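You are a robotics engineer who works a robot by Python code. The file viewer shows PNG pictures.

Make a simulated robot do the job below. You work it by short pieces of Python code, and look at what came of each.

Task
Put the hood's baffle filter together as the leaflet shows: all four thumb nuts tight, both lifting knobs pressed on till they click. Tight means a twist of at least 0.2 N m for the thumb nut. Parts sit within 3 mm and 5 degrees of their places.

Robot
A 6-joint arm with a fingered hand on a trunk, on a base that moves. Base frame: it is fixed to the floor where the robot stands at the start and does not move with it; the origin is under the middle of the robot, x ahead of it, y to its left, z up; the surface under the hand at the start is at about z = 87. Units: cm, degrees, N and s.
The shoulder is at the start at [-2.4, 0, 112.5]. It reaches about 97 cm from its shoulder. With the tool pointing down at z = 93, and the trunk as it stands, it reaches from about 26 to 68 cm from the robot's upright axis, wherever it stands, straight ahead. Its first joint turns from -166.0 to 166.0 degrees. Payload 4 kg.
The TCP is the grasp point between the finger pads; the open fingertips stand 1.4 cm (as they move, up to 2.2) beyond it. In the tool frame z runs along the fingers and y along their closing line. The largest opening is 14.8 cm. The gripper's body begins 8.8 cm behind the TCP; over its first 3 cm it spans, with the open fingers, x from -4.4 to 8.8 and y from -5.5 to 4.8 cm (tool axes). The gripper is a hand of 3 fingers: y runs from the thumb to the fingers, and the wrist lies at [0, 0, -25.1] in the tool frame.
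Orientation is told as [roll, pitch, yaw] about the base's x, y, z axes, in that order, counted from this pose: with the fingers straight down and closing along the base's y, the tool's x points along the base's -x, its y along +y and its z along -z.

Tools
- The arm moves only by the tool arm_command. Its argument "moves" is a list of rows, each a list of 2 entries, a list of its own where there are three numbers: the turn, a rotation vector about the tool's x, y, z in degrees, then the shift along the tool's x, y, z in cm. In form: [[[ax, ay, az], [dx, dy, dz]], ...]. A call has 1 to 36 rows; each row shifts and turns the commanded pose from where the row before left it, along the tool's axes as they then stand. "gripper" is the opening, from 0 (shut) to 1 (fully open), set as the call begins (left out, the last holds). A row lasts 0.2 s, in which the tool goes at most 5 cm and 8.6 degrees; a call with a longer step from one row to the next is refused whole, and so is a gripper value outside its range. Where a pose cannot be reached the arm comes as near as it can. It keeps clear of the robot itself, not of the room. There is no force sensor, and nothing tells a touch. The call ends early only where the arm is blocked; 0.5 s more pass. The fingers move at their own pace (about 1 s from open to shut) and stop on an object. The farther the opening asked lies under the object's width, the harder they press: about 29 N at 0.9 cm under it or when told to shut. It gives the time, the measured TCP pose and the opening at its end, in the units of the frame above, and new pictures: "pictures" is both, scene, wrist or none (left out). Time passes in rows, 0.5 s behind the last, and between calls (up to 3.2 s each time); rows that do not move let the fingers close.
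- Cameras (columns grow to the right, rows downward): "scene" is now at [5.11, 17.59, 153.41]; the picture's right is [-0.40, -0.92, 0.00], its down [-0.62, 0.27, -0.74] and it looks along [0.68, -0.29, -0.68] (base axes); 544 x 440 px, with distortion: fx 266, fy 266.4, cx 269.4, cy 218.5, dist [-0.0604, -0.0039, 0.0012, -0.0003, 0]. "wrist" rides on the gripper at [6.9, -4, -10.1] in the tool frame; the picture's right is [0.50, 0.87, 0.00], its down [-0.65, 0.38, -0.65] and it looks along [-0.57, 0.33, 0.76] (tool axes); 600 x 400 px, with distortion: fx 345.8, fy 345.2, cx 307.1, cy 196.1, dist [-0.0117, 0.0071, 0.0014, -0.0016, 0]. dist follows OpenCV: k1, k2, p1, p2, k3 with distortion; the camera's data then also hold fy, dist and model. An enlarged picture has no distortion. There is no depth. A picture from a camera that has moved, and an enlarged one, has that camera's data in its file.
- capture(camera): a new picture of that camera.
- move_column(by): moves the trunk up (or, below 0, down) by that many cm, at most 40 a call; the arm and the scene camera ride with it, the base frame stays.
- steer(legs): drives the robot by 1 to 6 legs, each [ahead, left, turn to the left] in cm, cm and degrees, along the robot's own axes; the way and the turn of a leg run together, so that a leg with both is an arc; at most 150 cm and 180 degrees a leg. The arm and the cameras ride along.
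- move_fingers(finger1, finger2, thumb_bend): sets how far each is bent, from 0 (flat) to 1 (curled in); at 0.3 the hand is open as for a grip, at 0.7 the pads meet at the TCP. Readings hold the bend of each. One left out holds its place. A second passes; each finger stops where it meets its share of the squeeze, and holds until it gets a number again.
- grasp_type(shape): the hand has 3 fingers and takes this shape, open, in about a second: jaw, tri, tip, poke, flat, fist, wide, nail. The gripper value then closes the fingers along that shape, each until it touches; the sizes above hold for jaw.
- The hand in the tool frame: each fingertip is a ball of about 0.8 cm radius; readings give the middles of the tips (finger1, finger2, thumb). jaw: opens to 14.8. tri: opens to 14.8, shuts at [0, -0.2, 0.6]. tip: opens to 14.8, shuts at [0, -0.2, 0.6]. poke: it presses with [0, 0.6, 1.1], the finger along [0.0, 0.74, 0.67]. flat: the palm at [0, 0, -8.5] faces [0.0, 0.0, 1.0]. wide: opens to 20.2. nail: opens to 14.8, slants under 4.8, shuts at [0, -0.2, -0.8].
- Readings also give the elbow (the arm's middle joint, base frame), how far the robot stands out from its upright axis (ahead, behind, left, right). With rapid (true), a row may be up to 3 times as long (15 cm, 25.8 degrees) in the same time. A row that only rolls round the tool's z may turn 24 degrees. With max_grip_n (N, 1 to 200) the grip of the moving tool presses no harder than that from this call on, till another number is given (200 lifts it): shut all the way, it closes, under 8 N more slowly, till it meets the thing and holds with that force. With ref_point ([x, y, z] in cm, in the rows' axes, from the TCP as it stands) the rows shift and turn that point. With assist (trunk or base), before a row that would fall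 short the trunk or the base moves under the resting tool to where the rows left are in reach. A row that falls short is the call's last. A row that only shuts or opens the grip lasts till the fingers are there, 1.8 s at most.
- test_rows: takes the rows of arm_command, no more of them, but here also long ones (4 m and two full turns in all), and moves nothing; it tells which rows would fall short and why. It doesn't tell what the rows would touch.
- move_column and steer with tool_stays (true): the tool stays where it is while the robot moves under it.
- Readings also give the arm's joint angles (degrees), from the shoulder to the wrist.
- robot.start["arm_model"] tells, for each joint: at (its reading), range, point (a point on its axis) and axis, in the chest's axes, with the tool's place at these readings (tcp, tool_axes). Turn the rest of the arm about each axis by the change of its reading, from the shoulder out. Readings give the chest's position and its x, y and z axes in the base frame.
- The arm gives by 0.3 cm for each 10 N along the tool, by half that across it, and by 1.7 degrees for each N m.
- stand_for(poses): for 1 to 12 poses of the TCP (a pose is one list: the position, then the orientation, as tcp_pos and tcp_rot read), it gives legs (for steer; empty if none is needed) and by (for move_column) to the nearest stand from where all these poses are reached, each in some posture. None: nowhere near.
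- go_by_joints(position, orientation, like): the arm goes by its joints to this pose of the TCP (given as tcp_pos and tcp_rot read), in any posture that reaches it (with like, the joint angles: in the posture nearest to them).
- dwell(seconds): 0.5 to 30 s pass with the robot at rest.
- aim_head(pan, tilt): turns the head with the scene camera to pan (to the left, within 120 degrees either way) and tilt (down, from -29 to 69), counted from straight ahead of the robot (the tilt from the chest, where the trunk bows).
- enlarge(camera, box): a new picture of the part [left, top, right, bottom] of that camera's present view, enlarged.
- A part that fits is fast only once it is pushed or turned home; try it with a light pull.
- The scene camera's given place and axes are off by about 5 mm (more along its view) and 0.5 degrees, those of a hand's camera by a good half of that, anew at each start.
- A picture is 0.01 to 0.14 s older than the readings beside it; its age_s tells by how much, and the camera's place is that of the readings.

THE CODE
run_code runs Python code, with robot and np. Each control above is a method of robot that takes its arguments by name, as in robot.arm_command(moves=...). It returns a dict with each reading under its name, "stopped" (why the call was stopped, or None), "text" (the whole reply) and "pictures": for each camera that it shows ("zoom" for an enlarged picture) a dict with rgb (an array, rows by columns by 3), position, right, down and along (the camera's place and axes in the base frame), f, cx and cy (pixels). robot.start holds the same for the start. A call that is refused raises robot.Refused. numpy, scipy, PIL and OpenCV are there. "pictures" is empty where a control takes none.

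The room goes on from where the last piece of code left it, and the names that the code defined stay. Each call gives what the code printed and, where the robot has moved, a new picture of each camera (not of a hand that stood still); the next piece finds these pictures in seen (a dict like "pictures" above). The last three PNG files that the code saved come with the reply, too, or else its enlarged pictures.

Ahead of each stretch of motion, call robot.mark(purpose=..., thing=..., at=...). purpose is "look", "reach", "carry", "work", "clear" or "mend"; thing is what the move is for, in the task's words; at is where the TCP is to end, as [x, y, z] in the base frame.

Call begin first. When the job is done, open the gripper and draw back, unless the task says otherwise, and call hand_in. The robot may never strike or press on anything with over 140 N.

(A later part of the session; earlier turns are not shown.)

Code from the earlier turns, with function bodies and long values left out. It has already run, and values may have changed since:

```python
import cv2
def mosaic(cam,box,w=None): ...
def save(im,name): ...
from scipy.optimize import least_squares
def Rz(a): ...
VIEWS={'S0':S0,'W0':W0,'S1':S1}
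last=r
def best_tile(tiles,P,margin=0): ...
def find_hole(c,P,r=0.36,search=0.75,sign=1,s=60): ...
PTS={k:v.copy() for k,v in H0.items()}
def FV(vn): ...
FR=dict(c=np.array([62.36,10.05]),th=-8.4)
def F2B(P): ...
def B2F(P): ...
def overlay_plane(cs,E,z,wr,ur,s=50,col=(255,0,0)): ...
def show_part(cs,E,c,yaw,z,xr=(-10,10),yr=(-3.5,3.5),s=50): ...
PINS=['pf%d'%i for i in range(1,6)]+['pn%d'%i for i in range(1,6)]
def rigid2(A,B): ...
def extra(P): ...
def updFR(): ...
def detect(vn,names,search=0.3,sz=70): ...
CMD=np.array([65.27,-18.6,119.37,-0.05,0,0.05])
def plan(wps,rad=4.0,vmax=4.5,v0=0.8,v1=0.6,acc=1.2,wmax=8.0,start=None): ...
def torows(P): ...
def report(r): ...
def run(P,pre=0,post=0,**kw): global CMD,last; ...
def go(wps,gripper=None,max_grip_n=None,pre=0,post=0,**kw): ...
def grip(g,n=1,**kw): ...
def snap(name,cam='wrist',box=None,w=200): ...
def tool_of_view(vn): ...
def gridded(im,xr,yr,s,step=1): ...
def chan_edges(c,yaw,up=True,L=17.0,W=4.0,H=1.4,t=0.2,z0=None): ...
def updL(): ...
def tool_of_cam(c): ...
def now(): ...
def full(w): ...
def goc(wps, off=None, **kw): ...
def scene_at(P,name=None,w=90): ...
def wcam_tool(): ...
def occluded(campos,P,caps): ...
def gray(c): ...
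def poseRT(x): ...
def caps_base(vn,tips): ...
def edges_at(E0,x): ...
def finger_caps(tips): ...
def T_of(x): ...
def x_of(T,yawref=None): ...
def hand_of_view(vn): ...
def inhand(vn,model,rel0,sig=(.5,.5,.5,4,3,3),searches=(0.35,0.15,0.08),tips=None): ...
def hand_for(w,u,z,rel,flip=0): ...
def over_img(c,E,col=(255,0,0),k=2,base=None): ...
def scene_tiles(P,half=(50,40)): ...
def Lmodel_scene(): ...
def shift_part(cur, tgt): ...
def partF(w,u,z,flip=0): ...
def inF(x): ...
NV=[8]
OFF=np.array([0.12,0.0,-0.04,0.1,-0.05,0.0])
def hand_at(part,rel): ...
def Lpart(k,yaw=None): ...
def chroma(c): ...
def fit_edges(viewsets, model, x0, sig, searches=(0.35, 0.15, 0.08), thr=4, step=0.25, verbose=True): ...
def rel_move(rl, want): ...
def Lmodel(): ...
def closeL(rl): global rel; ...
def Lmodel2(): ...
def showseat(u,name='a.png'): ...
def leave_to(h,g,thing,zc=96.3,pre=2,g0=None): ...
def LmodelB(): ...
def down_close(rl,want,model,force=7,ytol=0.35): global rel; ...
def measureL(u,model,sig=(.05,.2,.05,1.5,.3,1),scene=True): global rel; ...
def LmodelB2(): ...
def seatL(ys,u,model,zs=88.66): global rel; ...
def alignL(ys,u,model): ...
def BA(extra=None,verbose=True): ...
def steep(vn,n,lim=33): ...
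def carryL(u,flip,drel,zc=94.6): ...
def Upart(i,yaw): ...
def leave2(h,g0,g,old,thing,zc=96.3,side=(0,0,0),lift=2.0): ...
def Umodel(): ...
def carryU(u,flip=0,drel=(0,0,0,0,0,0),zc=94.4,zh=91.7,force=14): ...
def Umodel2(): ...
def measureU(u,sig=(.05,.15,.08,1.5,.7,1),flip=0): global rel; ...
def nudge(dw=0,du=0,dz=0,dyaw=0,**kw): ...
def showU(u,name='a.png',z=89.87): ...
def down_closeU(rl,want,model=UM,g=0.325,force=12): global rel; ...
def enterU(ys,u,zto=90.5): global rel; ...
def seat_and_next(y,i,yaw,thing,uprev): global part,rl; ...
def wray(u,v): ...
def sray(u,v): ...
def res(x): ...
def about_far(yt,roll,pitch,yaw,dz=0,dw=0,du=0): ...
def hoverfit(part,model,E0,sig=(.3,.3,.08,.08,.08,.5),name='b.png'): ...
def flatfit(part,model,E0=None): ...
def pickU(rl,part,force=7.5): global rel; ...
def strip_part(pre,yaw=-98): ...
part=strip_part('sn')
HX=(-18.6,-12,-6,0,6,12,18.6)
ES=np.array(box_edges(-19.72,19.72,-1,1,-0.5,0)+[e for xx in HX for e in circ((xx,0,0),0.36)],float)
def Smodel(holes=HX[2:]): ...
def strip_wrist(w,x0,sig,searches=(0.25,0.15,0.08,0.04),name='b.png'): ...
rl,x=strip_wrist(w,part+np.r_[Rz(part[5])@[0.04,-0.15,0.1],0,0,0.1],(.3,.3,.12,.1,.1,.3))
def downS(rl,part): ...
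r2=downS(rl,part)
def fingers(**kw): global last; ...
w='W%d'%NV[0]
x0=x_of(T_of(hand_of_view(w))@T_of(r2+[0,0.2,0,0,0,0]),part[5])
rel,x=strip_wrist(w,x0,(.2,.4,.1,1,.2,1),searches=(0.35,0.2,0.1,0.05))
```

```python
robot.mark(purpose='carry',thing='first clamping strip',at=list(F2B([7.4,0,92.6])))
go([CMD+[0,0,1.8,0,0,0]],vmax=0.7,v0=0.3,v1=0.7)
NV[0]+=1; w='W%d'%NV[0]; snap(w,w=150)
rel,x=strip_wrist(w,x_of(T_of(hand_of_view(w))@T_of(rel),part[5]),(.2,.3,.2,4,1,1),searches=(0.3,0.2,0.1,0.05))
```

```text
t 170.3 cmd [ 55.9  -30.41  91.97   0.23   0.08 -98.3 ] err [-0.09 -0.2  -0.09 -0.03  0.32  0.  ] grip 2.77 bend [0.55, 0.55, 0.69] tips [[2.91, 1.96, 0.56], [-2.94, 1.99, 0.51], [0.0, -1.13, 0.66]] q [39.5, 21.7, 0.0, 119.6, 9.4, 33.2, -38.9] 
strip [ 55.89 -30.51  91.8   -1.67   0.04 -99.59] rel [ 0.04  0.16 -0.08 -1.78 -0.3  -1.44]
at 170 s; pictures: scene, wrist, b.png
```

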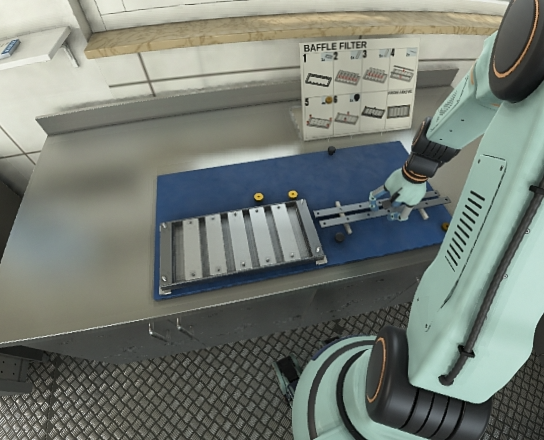

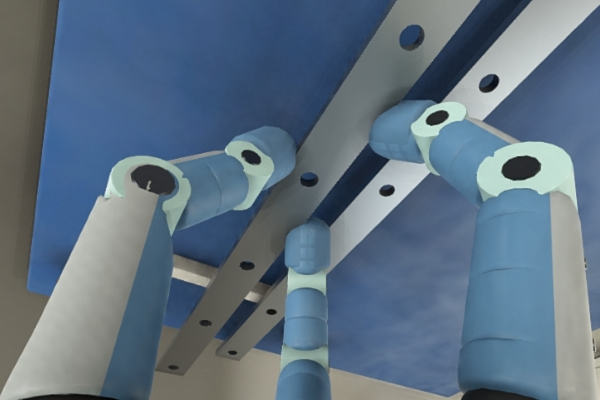

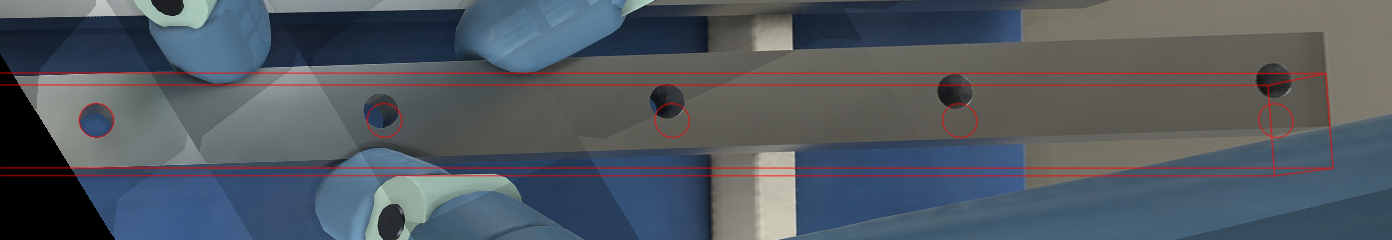

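```python
def strip_init(w,x0,sig,search=0.9):
    T=FV(w); caps=caps_base(w,last['fingertips']); rays=[]
    for xx in HX:
        P=(T_of(x0)@[xx,0,0,1])[:3]; c=best_tile(T,P,12)
        if c is None or occluded(c['position'],P[None],caps)[0]: continue
        Q,R,s_,e,v=find_hole(c,P,r=0.36,search=search)
        if e<0.07 and 0.26<R<0.44: d=Q-c['position']; rays.append((xx,c['position'],d/np.linalg.norm(d)))
    sig=np.array(sig,float)
    return least_squares(lambda x:np.r_[np.concatenate([np.cross((T_of(x)@[xx,0,0,1])[:3]-p,d)/0.08 for xx,p,d in rays]),(x-x0)/sig],x0,loss='soft_l1').x
x0=strip_init(w,x_of(T_of(hand_of_view(w))@T_of([0.05,0.36,-0.2,0,-0.38,0.3]),part[5]),(.1,.4,.1,.1,.5,1.5))
rel,x=strip_wrist(w,x0,(.2,.3,.2,4,1,1),searches=(0.15,0.1,0.05,0.04))
```

```text
strip [ 56.14 -30.56  91.68  -0.93  -0.28 -97.77] rel [ 0.05  0.41 -0.21 -1.05 -0.62  0.39]
at 170 s; pictures: b.png
```

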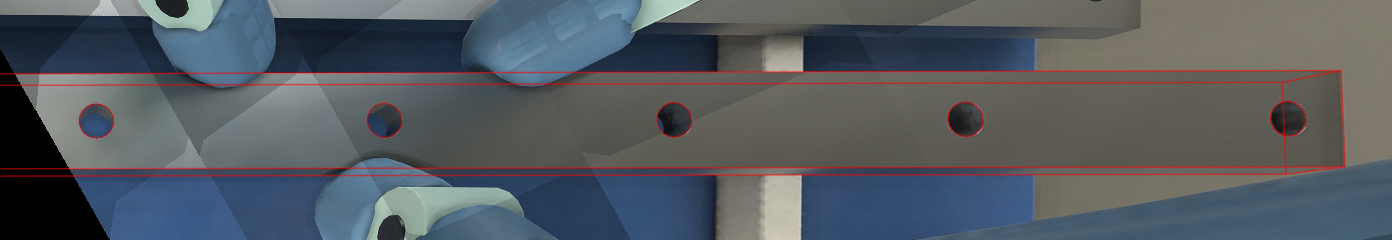

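```python
def stripF(w_,z,u=0): return np.r_[F2B([w_,u,z]),0,0,FR['th']-90]
def carryS(w_):
    h=hand_at(stripF(w_,94.25),rel)+OFF+[0,0,0.05,0,0,0]
    up=CMD.copy(); up[2]=97.2; hi=h.copy(); hi[2]=96.6
    go([up,hi,h],rad=[2.5,1.5],v0=0.7,v1=0.35,vmax=4.0,acc=0.9)
def measureS(w_):
    global rel
    NV[0]+=1; w='W%d'%NV[0]; s='S%d'%NV[0]; snap(w,w=150)
    x0=x_of(T_of(hand_of_view(w))@T_of(rel),-98)
    rel,y=strip_wrist(w,x0,(.05,.2,.1,2,.6,.8),searches=(0.2,0.12,0.06,0.04))
    y2=x_of(T_of(np.r_[last['tcp_pos'],last['tcp_rot']])@T_of(rel),y[5]); ym=(y+y2)/2
    VIEWS[s]=mosaic('scene',[150,195,335,300]); T=FV(s)
    oth=[n for n in PINS if (n[1]=='n')==(w_>0)]; dd=[]
    for n in oth:
        c=best_tile(T,PTS[n]); Q,R,s_,e,v=find_hole(c,PTS[n],r=0.29,search=0.2,sign=-1)
        if s_>15 and e<0.05 and abs(R-0.29)<0.06: dd.append(Q-PTS[n])
    dd=np.median(dd,0) if len(dd)>1 else np.zeros(3)
    A=[];B=[];vis=[]
    for xx in HX:
        P=(T_of(ym)@[xx,0,0,1])[:3]; c=best_tile(T,P); Q,R,s_,e,v=find_hole(c,P,r=0.36,search=0.4); ok=s_>15 and e<0.03 and abs(R-0.36)<0.04
        v=cv2.resize(v,(150,150)); vis.append(v if ok else v//3)
        if ok: A.append([xx,0]);B.append(Q[:2]-dd[:2]); print('  hole',xx,'frame w,u,z',(B2F(Q-dd)-[w_,-xx,0]).round(2),round(e,3))
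    save(np.vstack([np.hstack(vis),overlay_plane(T,None,ym[2],(w_-3,w_+3),(-21,21),25)[:,:1050]]),'a.png')
    ys=ym.copy()
    if len(A)>1:
        th,t,e=rigid2(np.array(A,float),np.array(B)); ys[:2]=t; ys[5]=th
    print('readings',np.r_[B2F(ym[:3]),ym[3:5],ym[5]+90-FR['th']].round(2),'scene',np.r_[B2F(ys[:3]),ys[3:5],ys[5]+90-FR['th']].round(2),'pin shift',dd.round(2)); return ys
carryS(7.4)
ys=measureS(7.4)
```

```text
t 173.9 cmd [ 69.24   9.21  94.46   1.15   0.58 -98.9 ] err [-0.14 -0.09  0.03  0.15 -0.18 -0.1 ] grip 2.74 bend [0.55, 0.55, 0.69] tips [[2.91, 1.96, 0.56], [-2.94, 1.99, 0.51], [0.0, -1.13, 0.66]] q [-16.1, 23.0, 0.0, 108.3, -3.4, 40.1, 27.6] 
strip [ 69.48   8.98  94.27   0.21  -0.06 -98.56] rel [ 0.05  0.42 -0.2  -0.97 -0.57  0.39]
  hole -18.6 frame w,u,z [-0.01 -0.09 94.24] 0.005
  hole -12 frame w,u,z [-0.02 -0.09 94.26] 0.004
  hole -6 frame w,u,z [-0.02 -0.09 94.27] 0.004
  hole 6 frame w,u,z [-0.03 -0.1  94.29] 0.004
  hole 12 frame w,u,z [-0.04 -0.1  94.31] 0.003
  hole 18.6 frame w,u,z [-0.05 -0.1  94.32] 0.004
readings [ 7.39 -0.11 94.28  0.27 -0.12 -0.06] scene [ 7.37 -0.1  94.28  0.27 -0.12 -0.06] pin shift [ 0.   -0.01  0.  ]
at 174 s; pictures: scene, wrist, b.png, a.png
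```

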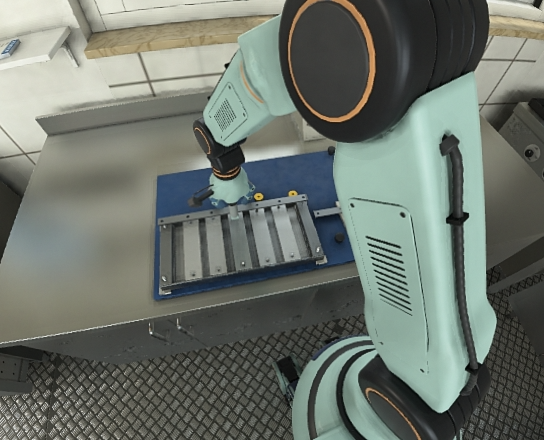

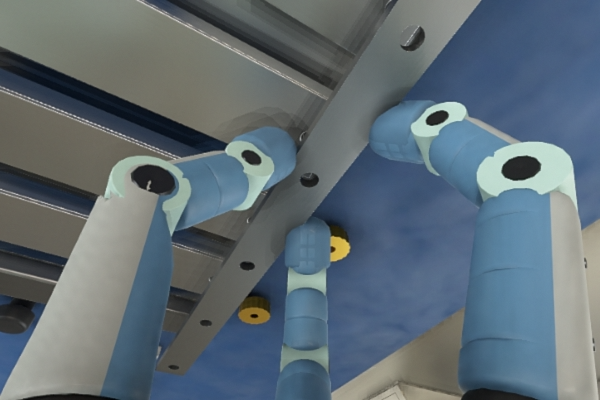

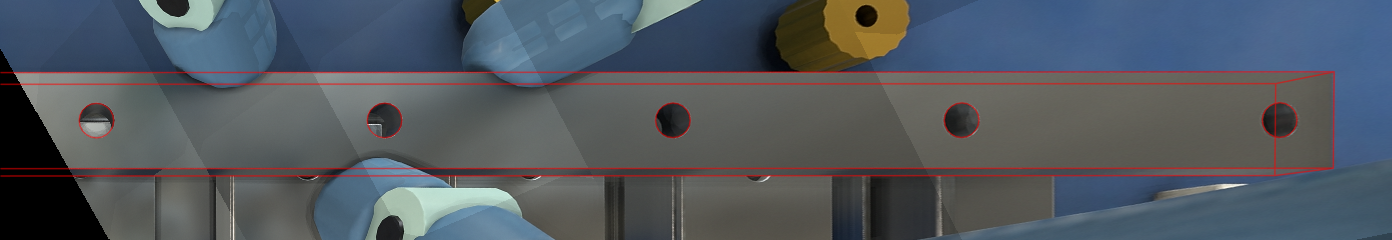

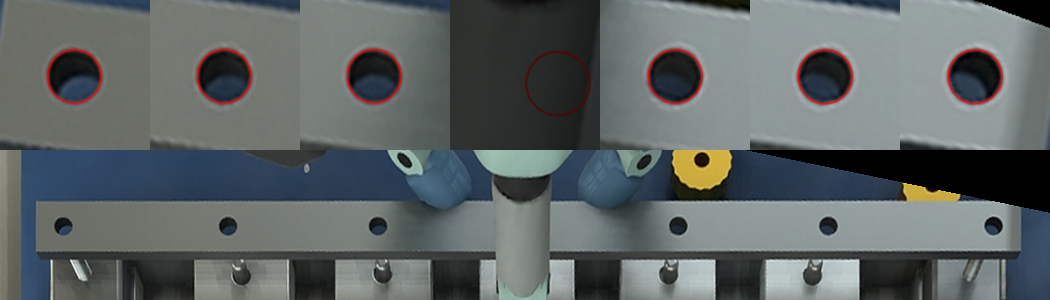

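```python
nudge(0.03,0.11,-0.4,0.03)
ys=measureS(7.4)
```

```text
t 174.6 cmd [ 69.28   9.31  94.06   1.15   0.58 -98.87] err [-0.02  0.06 -0.01  0.15 -0.08 -0.03] grip 2.74 bend [0.55, 0.55, 0.69] tips [[2.91, 1.96, 0.56], [-2.94, 1.99, 0.51], [0.0, -1.13, 0.66]] q [-16.2, 23.6, 0.0, 108.2, -3.5, 39.6, 27.7] 
strip [ 69.61   9.26  93.87   0.16  -0.06 -98.47] rel [ 0.05  0.42 -0.2  -1.01 -0.56  0.39]
  hole -18.6 frame w,u,z [ 0.03  0.04 93.84] 0.006
  hole -12 frame w,u,z [ 0.03  0.04 93.85] 0.004
  hole -6 frame w,u,z [ 0.03  0.05 93.86] 0.007
  hole 6 frame w,u,z [ 0.03  0.04 93.87] 0.02
  hole 12 frame w,u,z [ 0.03  0.03 93.88] 0.014
  hole 18.6 frame w,u,z [ 0.02  0.03 93.88] 0.003
readings [ 7.5   0.18 93.86  0.22 -0.07  0.03] scene [ 7.43  0.04 93.86  0.22 -0.07 -0.01] pin shift [ 0.01 -0.    0.  ]
at 175 s; pictures: scene, wrist, b.png, a.png
```

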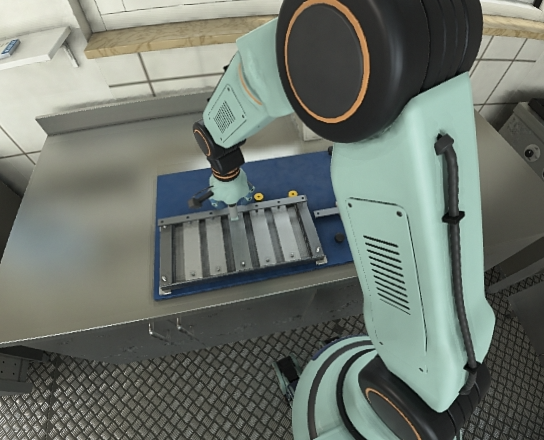

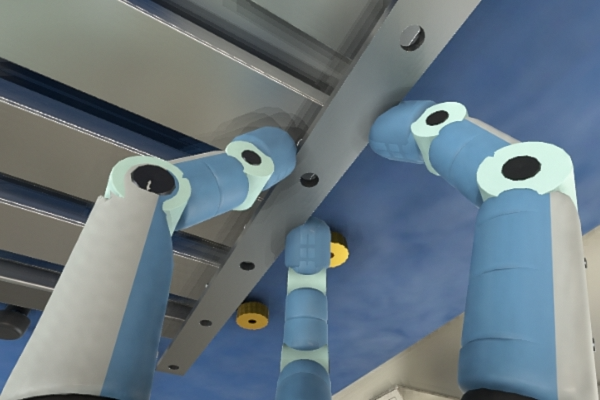

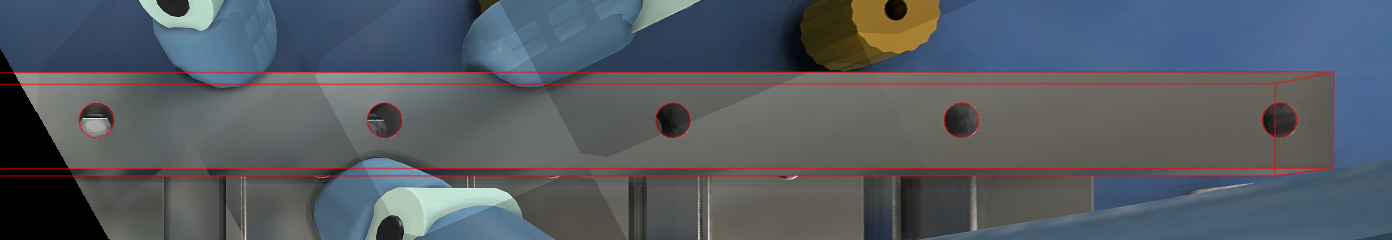

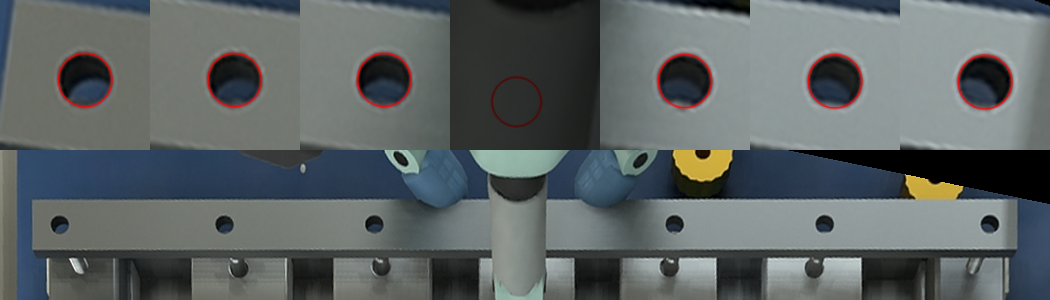

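```python
import inspect
robot.mark(purpose='carry',thing='first clamping strip',at=[69.28,9.31,92.75])
nudge(dz=-0.65,vmax=0.22,v0=0.2,v1=0.2)
ys=measureS(7.4)
```

```text
t 175.7 cmd [ 69.28   9.31  93.41   1.15   0.58 -98.87] err [-0.22 -0.15  0.01  0.25  0.02 -0.03] grip 2.74 bend [0.55, 0.55, 0.69] tips [[2.91, 1.96, 0.56], [-2.94, 1.99, 0.51], [0.0, -1.13, 0.66]] q [-16.1, 24.2, 0.0, 108.4, -3.5, 38.8, 27.6] 
strip [ 69.6    9.01  93.33   0.38  -0.07 -98.55] rel [ 0.06  0.43 -0.21 -0.9  -0.6   0.38]
  hole -18.6 frame w,u,z [ 0.01 -0.03 93.26] 0.011
  hole -12 frame w,u,z [ 0.03 -0.02 93.26] 0.015
  hole 6 frame w,u,z [ 0.04 -0.01 93.28] 0.029
  hole 12 frame w,u,z [ 0.02 -0.01 93.28] 0.013
  hole 18.6 frame w,u,z [ 0.02 -0.01 93.29] 0.021
readings [ 7.43 -0.07 93.27  0.44 -0.04 -0.02] scene [ 7.42 -0.01 93.27  0.44 -0.04  0.01] pin shift [ 0.01 -0.01  0.  ]
at 176 s; pictures: scene, wrist, b.png, a.png
```

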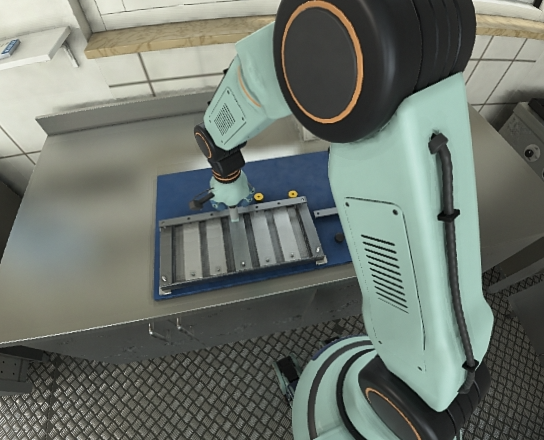

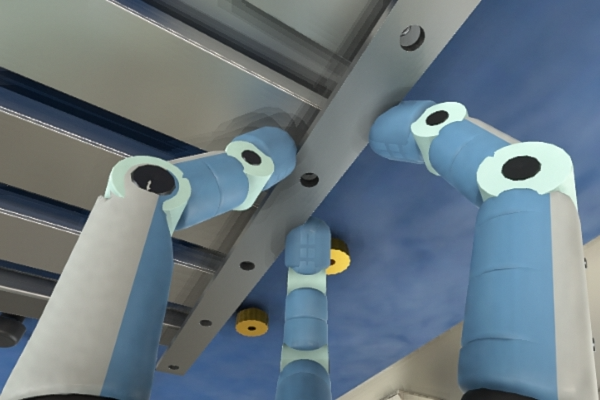

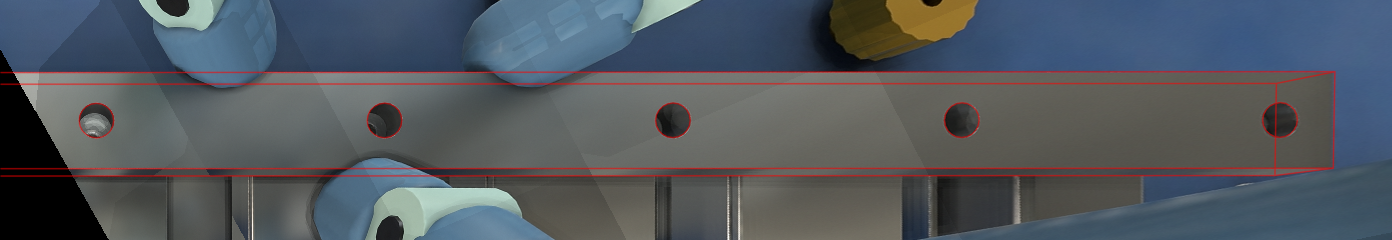

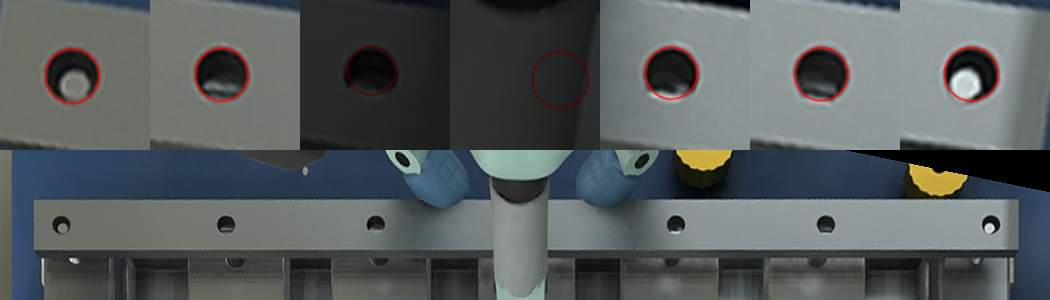

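```python
nudge(dz=-0.70,vmax=0.25,v0=0.25,v1=0.2)
ys=measureS(7.4)
```

```text
t 176.6 cmd [ 69.28   9.31  92.71   1.15   0.58 -98.87] err [ 0.01 -0.15 -0.1   0.25  0.02 -0.03] grip 2.74 bend [0.55, 0.55, 0.69] tips [[2.91, 1.96, 0.56], [-2.94, 1.99, 0.51], [0.0, -1.13, 0.66]] q [-16.1, 25.0, 0.0, 108.5, -3.6, 37.9, 27.7] 
strip [ 69.53   9.04  92.58   0.45   0.01 -98.52] rel [ 0.06  0.43 -0.21 -0.84 -0.56  0.39]
  hole -12 frame w,u,z [ 0.13 -0.01 92.5 ] 0.022
readings [ 7.51 -0.05 92.5   0.51  0.02  0.01] scene [ 7.51 -0.05 92.5   0.51  0.02  0.01] pin shift [ 0. -0.  0.]
at 177 s; pictures: scene, wrist, b.png, a.png
```

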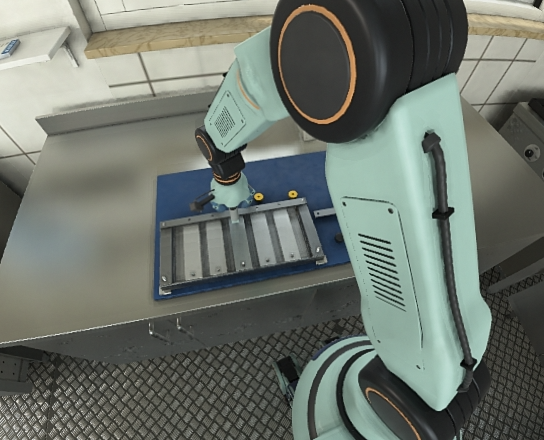

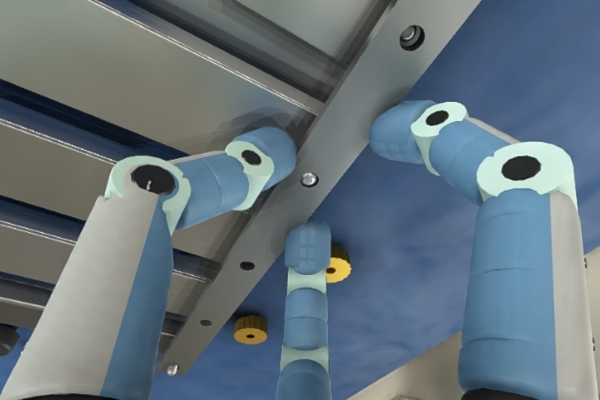

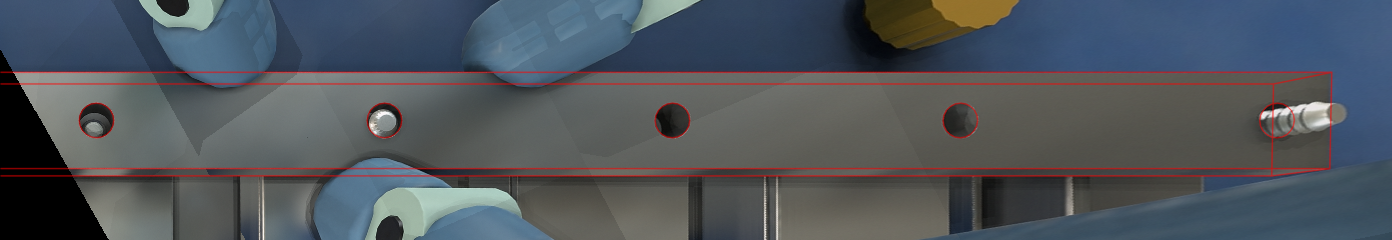

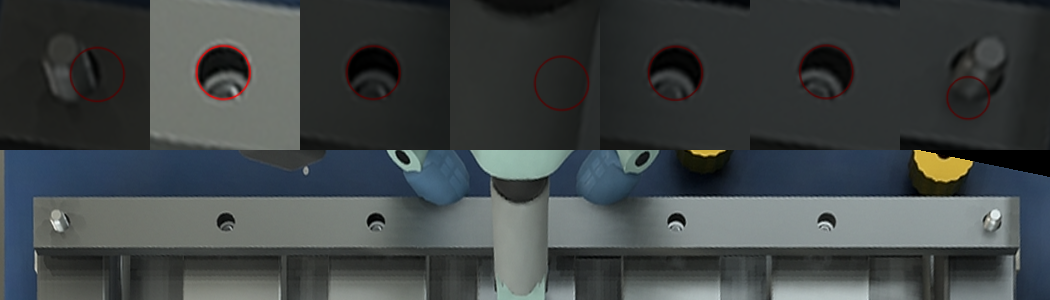

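```python
part=strip_part('sf'); print(part)
h=hand_at(part,np.array([0,-0.25,-2.0,0,0,0]))+OFF
robot.mark(purpose='clear',thing='first clamping strip',at=list(CMD[:3]+[0,0,2.0]))
fingers(finger1=0.48,finger2=0.48,thumb_bend=0.645)
go([CMD+[0,0,2.0,0,0,0]],v0=0.35,vmax=1.0,v1=1.0)
up=CMD.copy(); up[2]=97.1; hi=h.copy(); hi[2]=96.3
robot.mark(purpose='reach',thing='second clamping strip',at=list(h[:3]-[0,0,1.8]))
go([up,hi,h],rad=[2.5,2.5],v0=1.0,v1=0.4,gripper=0.375)
NV[0]+=1; w='W%d'%NV[0]; snap(w,w=150)
rl,x=strip_wrist(w,part,(.3,.3,.12,.1,.1,.3))
s='S%d'%NV[0]; VIEWS[s]=mosaic('scene',[150,195,335,300]); T=FV(s)
save(overlay_plane(T,None,91.77,(-11,11),(-22,22),30),'a.png')
```

```text
strip res 0.008
[ 60.307 -31.195  89.86    0.      0.    -98.533]
t 177.8 cmd [ 69.28   9.31  92.71   1.15   0.58 -98.87] err [-0.06 -0.14  0.03  0.05  0.02 -0.03] grip 4.57 bend [0.48, 0.48, 0.64] tips [[4.24, 2.52, 0.62], [-4.22, 2.54, 0.56], [-0.02, -1.86, 0.61]] q [-16.1, 25.0, 0.0, 108.5, -3.5, 38.0, 27.6] 
t 178.8 cmd [ 69.28   9.31  94.71   1.15   0.58 -98.87] err [-0.07 -0.09  0.01  0.15 -0.08  0.07] grip 4.59 bend [0.48, 0.48, 0.63] tips [[4.24, 2.52, 0.62], [-4.22, 2.54, 0.56], [-0.02, -1.86, 0.61]] q [-16.3, 22.9, 0.0, 108.0, -3.4, 40.4, 27.7] 
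t 181.9 cmd [ 60.67 -31.23  91.82   0.1   -0.05 -98.53] err [ 0.02 -0.08 -0.01 -0.1   0.05  0.03] grip 5.63 bend [0.55, 0.55, 0.55] tips [[3.06, 1.8, 0.7], [-3.06, 1.84, 0.61], [-0.02, -3.57, 0.6]] q [36.2, 26.0, 0.0, 111.0, 7.5, 37.0, -33.5] 
strip [ 60.32 -31.25  89.77   0.01   0.01 -98.42] rel [-0.   -0.3  -1.89  0.01 -0.06 -0.07]
at 182 s; pictures: scene, wrist, b.png, a.png
```

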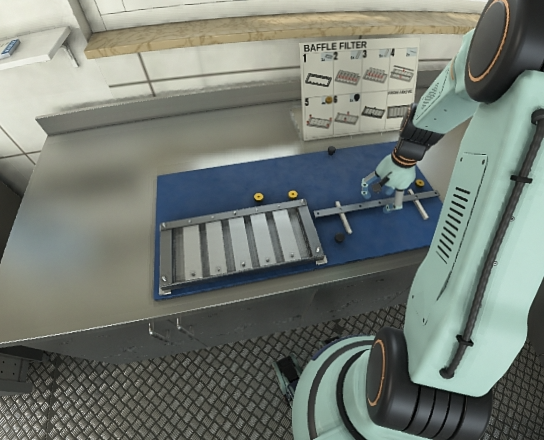

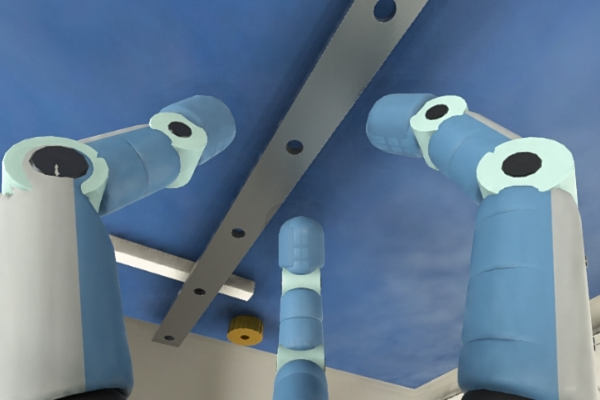

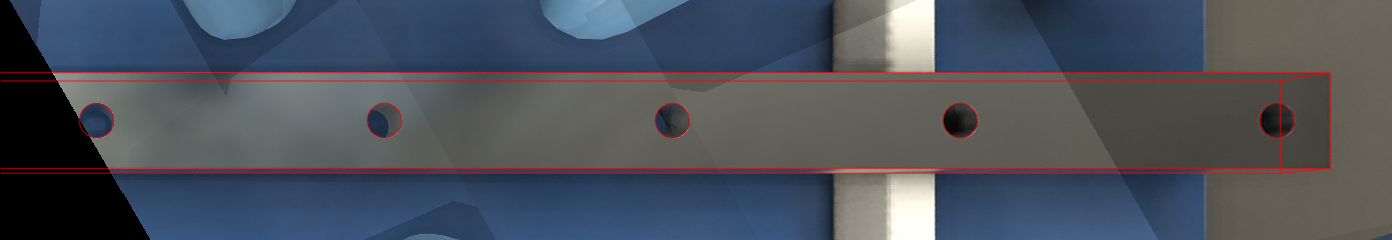

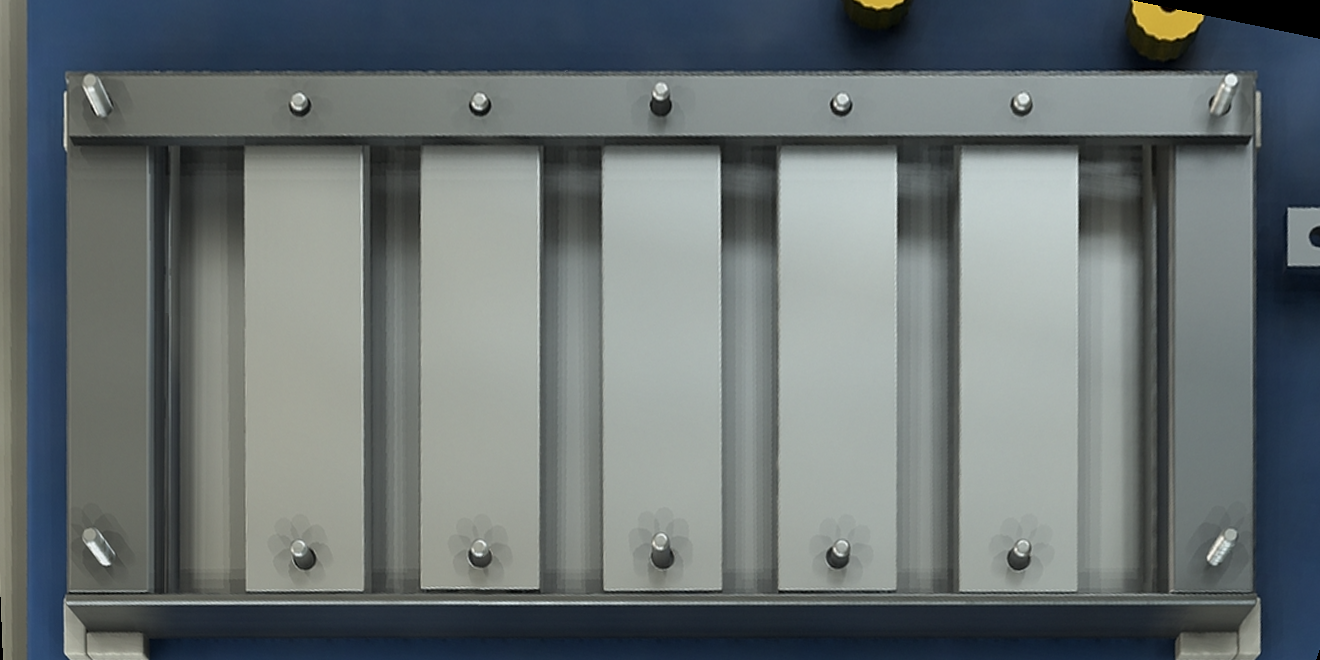

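```python
m=[((-19.5,1,0),(19.5,1,0),(0,-1,0),0),((-19.5,-1,0),(19.5,-1,0),(0,1,0),0),((19.72,-0.9,0),(19.72,0.9,0),(-1,0,0),0),((-19.72,-0.9,0),(-19.72,0.9,0),(1,0,0),0)]
for z in (91.77,92.0):
    x=fit_edges([(T,None)],m,stripF(7.4,z),(.3,.3,.001,.01,.01,.3),searches=(0.25,0.12,0.06),thr=2); print(B2F(x[:3]).round(2))
save(np.vstack([overlay_plane(T,edges_at(ES,stripF(7.4,91.77)),91.77,(5,10),ur,60) for ur in [(0,21),(-21,0)]]),'a.png')
```

```text
fit [ 69.59   8.96  91.77   0.     0.   -98.49] sd [0.   0.01 0.   0.01 0.01 0.01] 0:156,0.00 1:156,0.00 2:7,0.00 3:2,0.03
[ 7.49 -0.12 91.77]
fit [ 69.47   9.17  92.     0.     0.   -98.48] sd [0.   0.01 0.   0.01 0.01 0.01] 0:156,0.00 1:156,-0.00 2:7,0.01 3:7,0.01
[ 7.34  0.07 92.  ]
at 182 s; pictures: a.png
```

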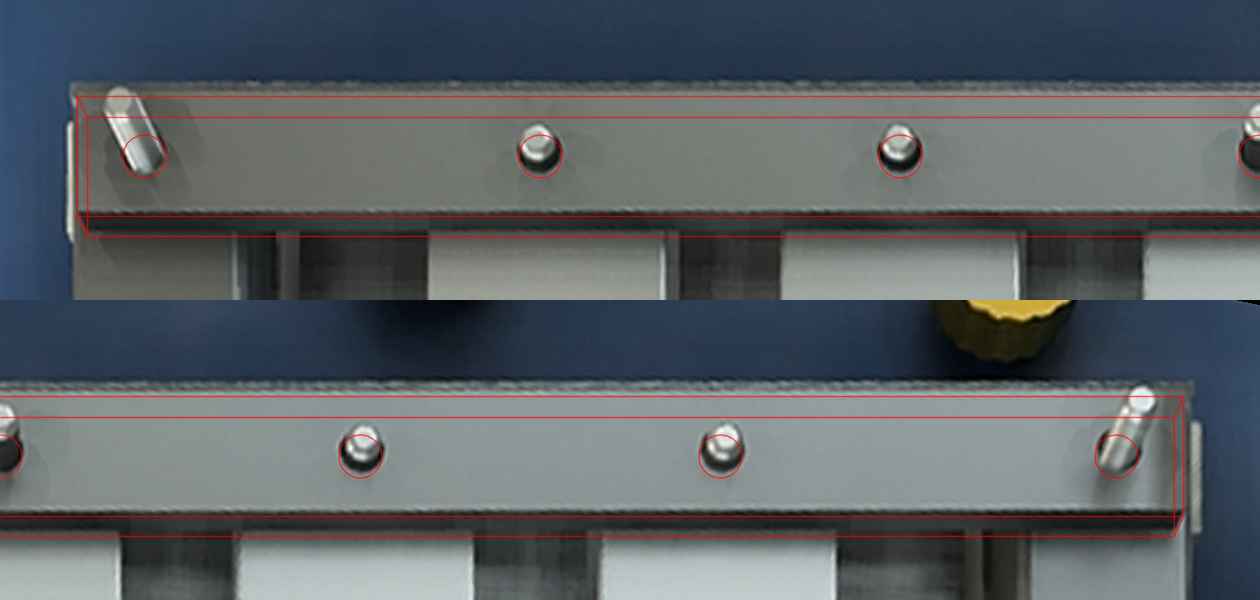

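```python
r2=downS(rl,part)
```

```text
[-0.118  0.022 -1.65   0.012 -0.06  -0.073]
t 183.0 cmd [ 60.56 -31.21  90.17   0.11  -0.11 -98.61] err [-0.1  -0.05 -0.11 -0.01  0.11  0.11] grip 5.63 bend [0.55, 0.55, 0.55] tips [[3.06, 1.8, 0.7], [-3.06, 1.84, 0.61], [-0.02, -3.57, 0.6]] q [36.3, 27.7, 0.0, 111.7, 8.0, 34.6, -34.1] 
strip [ 60.1  -31.28  89.88   0.    -0.06 -98.49] rel [-0.05 -0.06 -0.24  0.01 -0.05 -0.06]
[-0.2  -0.09  0.02  0.   -0.06  0.04] z by readings -0.23008614728180987
at 183 s; pictures: scene, wrist, b.png
```

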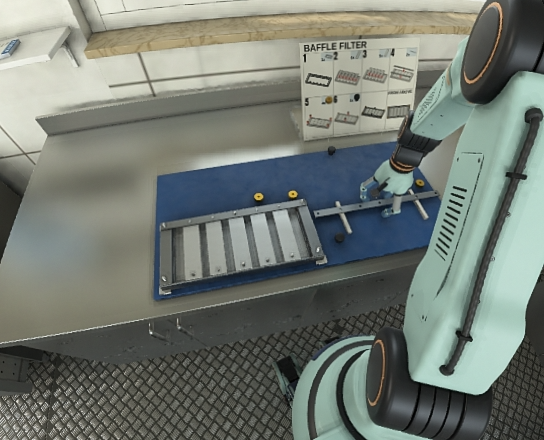

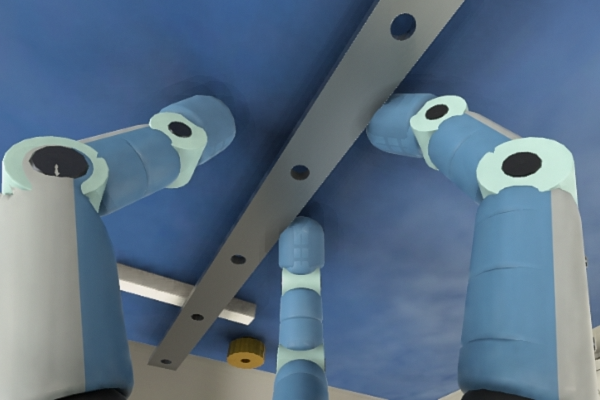

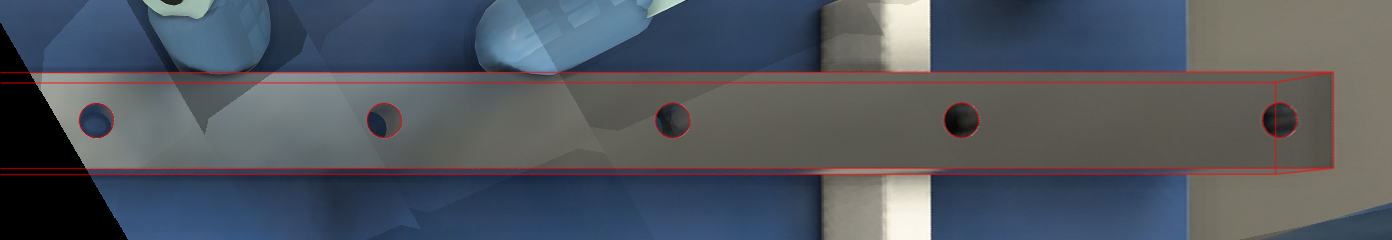

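```python
fingers(finger1=0.565,finger2=0.565,thumb_bend=0.72)
robot.mark(purpose='carry',thing='second clamping strip',at=list(F2B([-7.4,0,92.7])))
go([CMD+[0,0,1.8,0,0,0]],v0=0.35,vmax=0.8,v1=0.7)
NV[0]+=1; w='W%d'%NV[0]; snap(w,w=150)
x0=strip_init(w,x_of(T_of(hand_of_view(w))@T_of([0.0,0.36,-0.2,0,-0.38,0.3]),part[5]),(.1,.4,.1,.1,.5,1.5)); rel,x=strip_wrist(w,x0,(.2,.3,.2,4,1,1),searches=(0.15,0.1,0.05,0.04))
```

```text
t 184.3 cmd [ 60.56 -31.21  90.17   0.11  -0.11 -98.61] err [-0.11 -0.05 -0.1  -0.01  0.11  0.11] grip 3.07 bend [0.56, 0.56, 0.67] tips [[2.91, 1.67, 0.64], [-2.96, 1.7, 0.59], [-0.01, -1.73, 0.85]] q [36.3, 27.7, 0.0, 111.7, 7.9, 34.6, -34.1] 
t 185.2 cmd [ 60.56 -31.21  91.97   0.11  -0.11 -98.61] err [-0.26 -0.09 -0.1  -0.01  0.11  0.11] grip 2.83 bend [0.56, 0.56, 0.69] tips [[2.99, 1.68, 0.63], [-2.87, 1.63, 0.67], [-0.01, -1.47, 0.74]] q [36.4, 25.7, 0.0, 111.4, 7.5, 36.9, -33.7] 
strip [ 60.46 -31.05  91.53   3.08   0.13 -98.24] rel [-0.08 -0.   -0.35  2.95  0.07  0.16]
at 185 s; pictures: scene, wrist, b.png
```

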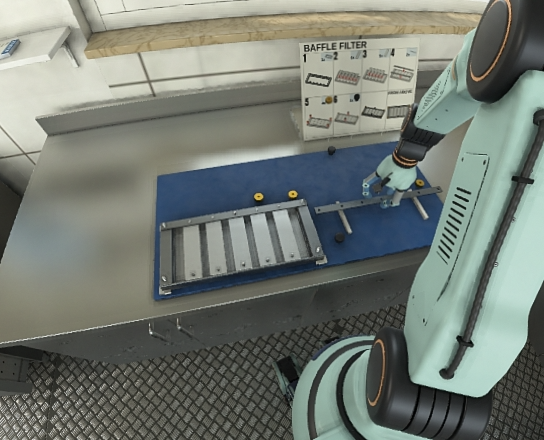

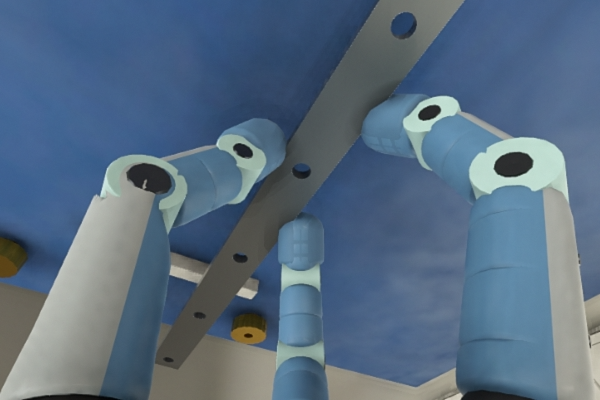

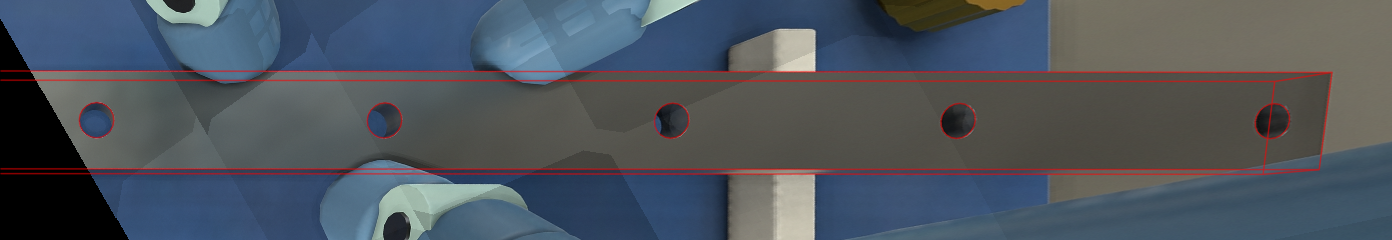

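```python
NV[0]+=1; w='W%d'%NV[0]; snap(w,w=150)
r=robot.capture(camera='wrist'); print({k:r[k] for k in r if k not in('text','pictures')})
last.update({k:r[k] for k in r if k in ('fingertips','tcp_pos','tcp_rot')})
x0=x_of(T_of(hand_of_view(w))@T_of(rel),part[5])
for ro in (0,3,6):
    x0[3]=ro; strip_wrist(w,x0,(.2,.3,.2,4,1,1),searches=(0.15,0.1,0.05,0.04))
```

```text
{'stopped': None, 'taken': ''}
strip [ 60.46 -31.05  91.53   3.07   0.13 -98.24] rel [-0.08 -0.   -0.35  2.94  0.07  0.16]
strip [ 60.46 -31.05  91.52   3.11   0.13 -98.24] rel [-0.07 -0.   -0.35  2.98  0.06  0.16]
strip [ 60.46 -31.06  91.52   3.17   0.13 -98.24] rel [-0.07 -0.   -0.35  3.04  0.06  0.15]
at 185 s; pictures: b.png
```

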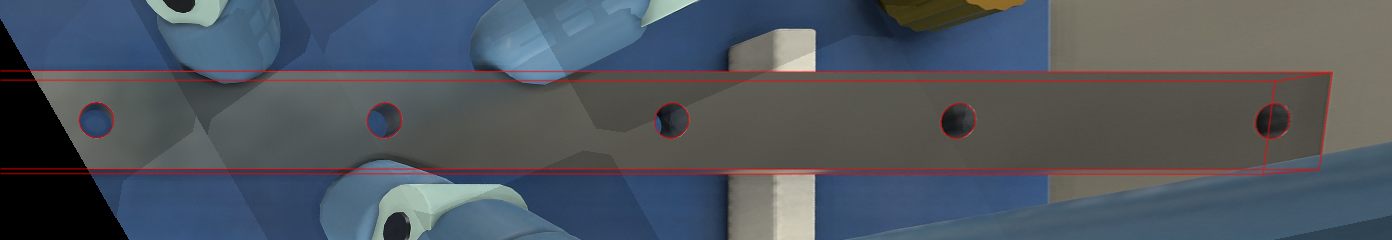

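```python
carryS(-7.4); ys=measureS(-7.4)
```

```text
t 188.9 cmd [ 55.01  11.22  94.61  -2.85  -0.13 -98.68] err [-0.17 -0.09 -0.09  0.05  0.13 -0.02] grip 2.82 bend [0.56, 0.56, 0.68] tips [[2.99, 1.68, 0.63], [-2.87, 1.63, 0.67], [-0.01, -1.47, 0.74]] q [-24.6, 11.3, 0.0, 129.9, -2.9, 34.3, 35.6] 
strip [ 54.83  11.22  94.06   0.39   0.04 -98.46] rel [-0.09 -0.02 -0.36  3.28 -0.04  0.11]
  hole -18.6 frame w,u,z [-0.08 -0.13 94.11] 0.005
  hole -12 frame w,u,z [-0.08 -0.13 94.11] 0.004
  hole -6 frame w,u,z [-0.07 -0.13 94.11] 0.01
  hole 12 frame w,u,z [-0.07 -0.17 94.11] 0.026
  hole 18.6 frame w,u,z [-0.06 -0.18 94.11] 0.004
readings [-7.45 -0.08 94.11  0.44  0.01  0.01] scene [-7.47 -0.15 94.11  0.44  0.01  0.04] pin shift [ 0.03 -0.01  0.  ]
at 189 s; pictures: scene, wrist, b.png, a.png
```

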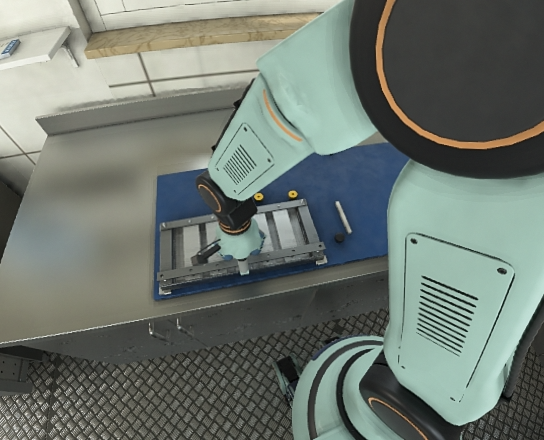

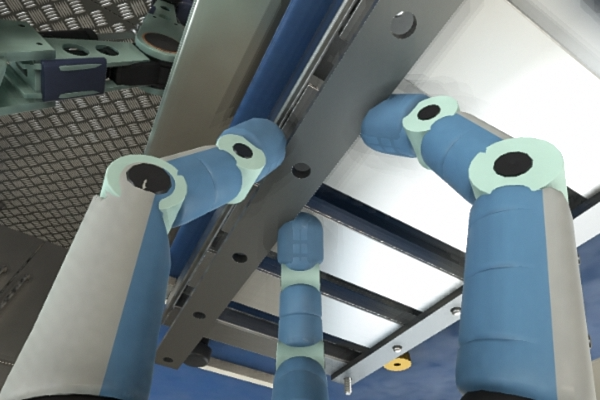

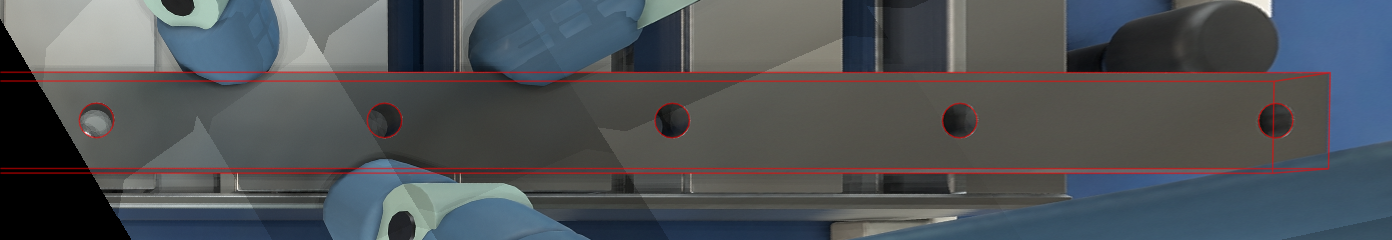

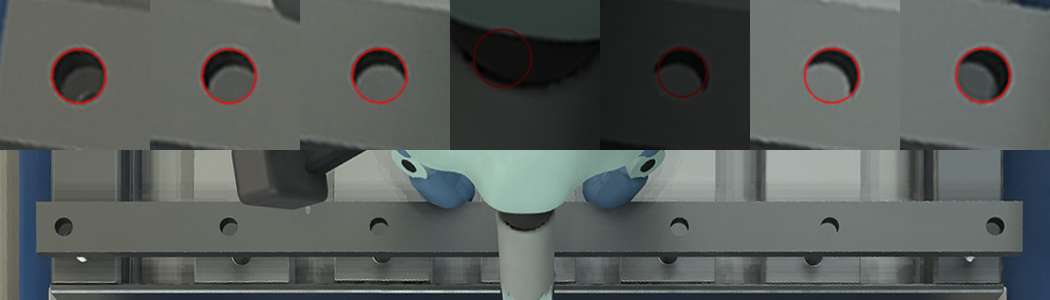

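```python
nudge(dw=0.06,du=0.14,dz=-0.32,vmax=0.25,v0=0.2,v1=0.2); ys=measureS(-7.4)
```

```text
t 189.6 cmd [ 55.09  11.35  94.29  -2.85  -0.13 -98.68] err [-0.15 -0.14 -0.02  0.05  0.13  0.08] grip 2.82 bend [0.56, 0.56, 0.68] tips [[2.99, 1.68, 0.63], [-2.87, 1.63, 0.67], [-0.01, -1.47, 0.74]] q [-24.7, 11.8, 0.0, 129.8, -2.9, 33.9, 35.7] 
strip [ 54.84  11.42  93.86   0.59  -0.09 -98.33] rel [-0.08 -0.02 -0.37  3.45 -0.06  0.11]
  hole -18.6 frame w,u,z [-0.04  0.01 93.86] 0.004
  hole -12 frame w,u,z [-0.04  0.01 93.87] 0.004
  hole -6 frame w,u,z [-0.03  0.01 93.87] 0.017
  hole 12 frame w,u,z [-0.04 -0.01 93.89] 0.023
  hole 18.6 frame w,u,z [-0.04 -0.   93.9 ] 0.003
readings [-7.41  0.06 93.88  0.62 -0.07  0.12] scene [-7.44  0.   93.88  0.62 -0.07  0.01] pin shift [ 0.03 -0.    0.  ]
at 190 s; pictures: scene, wrist, b.png, a.png
```

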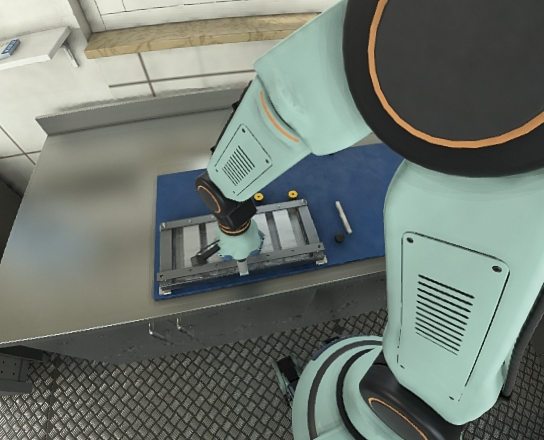

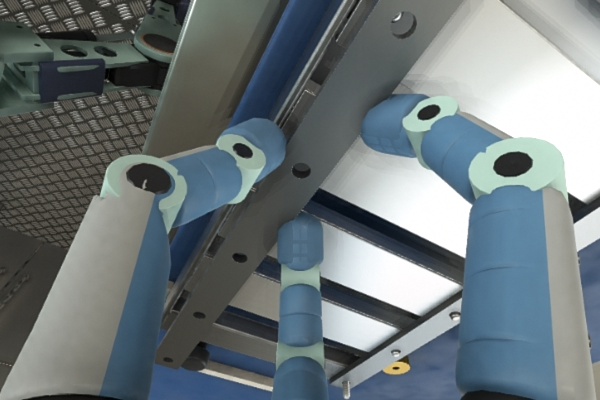

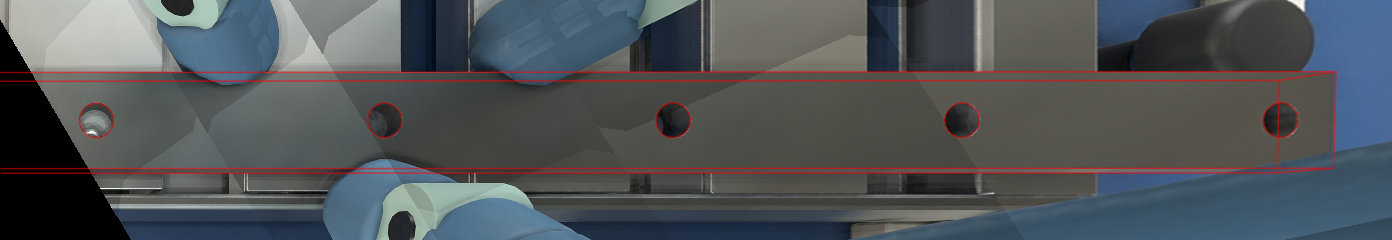

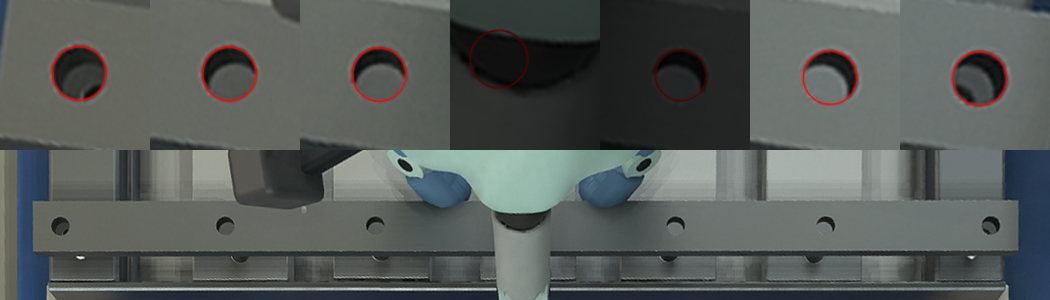

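```python
nudge(dw=0.01,dz=-0.7,vmax=0.22,v0=0.2,v1=0.2); ys=measureS(-7.4)
```

```text
t 190.8 cmd [ 55.1   11.34  93.59  -2.85  -0.13 -98.68] err [-0.21 -0.12 -0.11  0.05  0.13  0.08] grip 2.82 bend [0.56, 0.56, 0.68] tips [[2.99, 1.68, 0.63], [-2.87, 1.63, 0.67], [-0.01, -1.47, 0.74]] q [-24.7, 12.9, 0.0, 130.0, -3.0, 32.6, 35.8] 
strip [ 54.86  11.44  93.07   0.49  -0.04 -98.36] rel [-0.08 -0.02 -0.37  3.33 -0.07  0.11]
  hole -18.6 frame w,u,z [-0.06  0.01 93.07] 0.011
  hole -12 frame w,u,z [-0.05  0.   93.08] 0.007
  hole -6 frame w,u,z [-0.05  0.   93.08] 0.005
  hole 6 frame w,u,z [-0.05 -0.02 93.09] 0.029
  hole 12 frame w,u,z [-0.05 -0.02 93.1 ] 0.021
  hole 18.6 frame w,u,z [-0.04 -0.02 93.11] 0.008
readings [-7.43  0.07 93.09  0.51 -0.05  0.1 ] scene [-7.45 -0.01 93.09  0.51 -0.05  0.02] pin shift [ 0.03 -0.    0.  ]
at 191 s; pictures: scene, wrist, b.png, a.png
```

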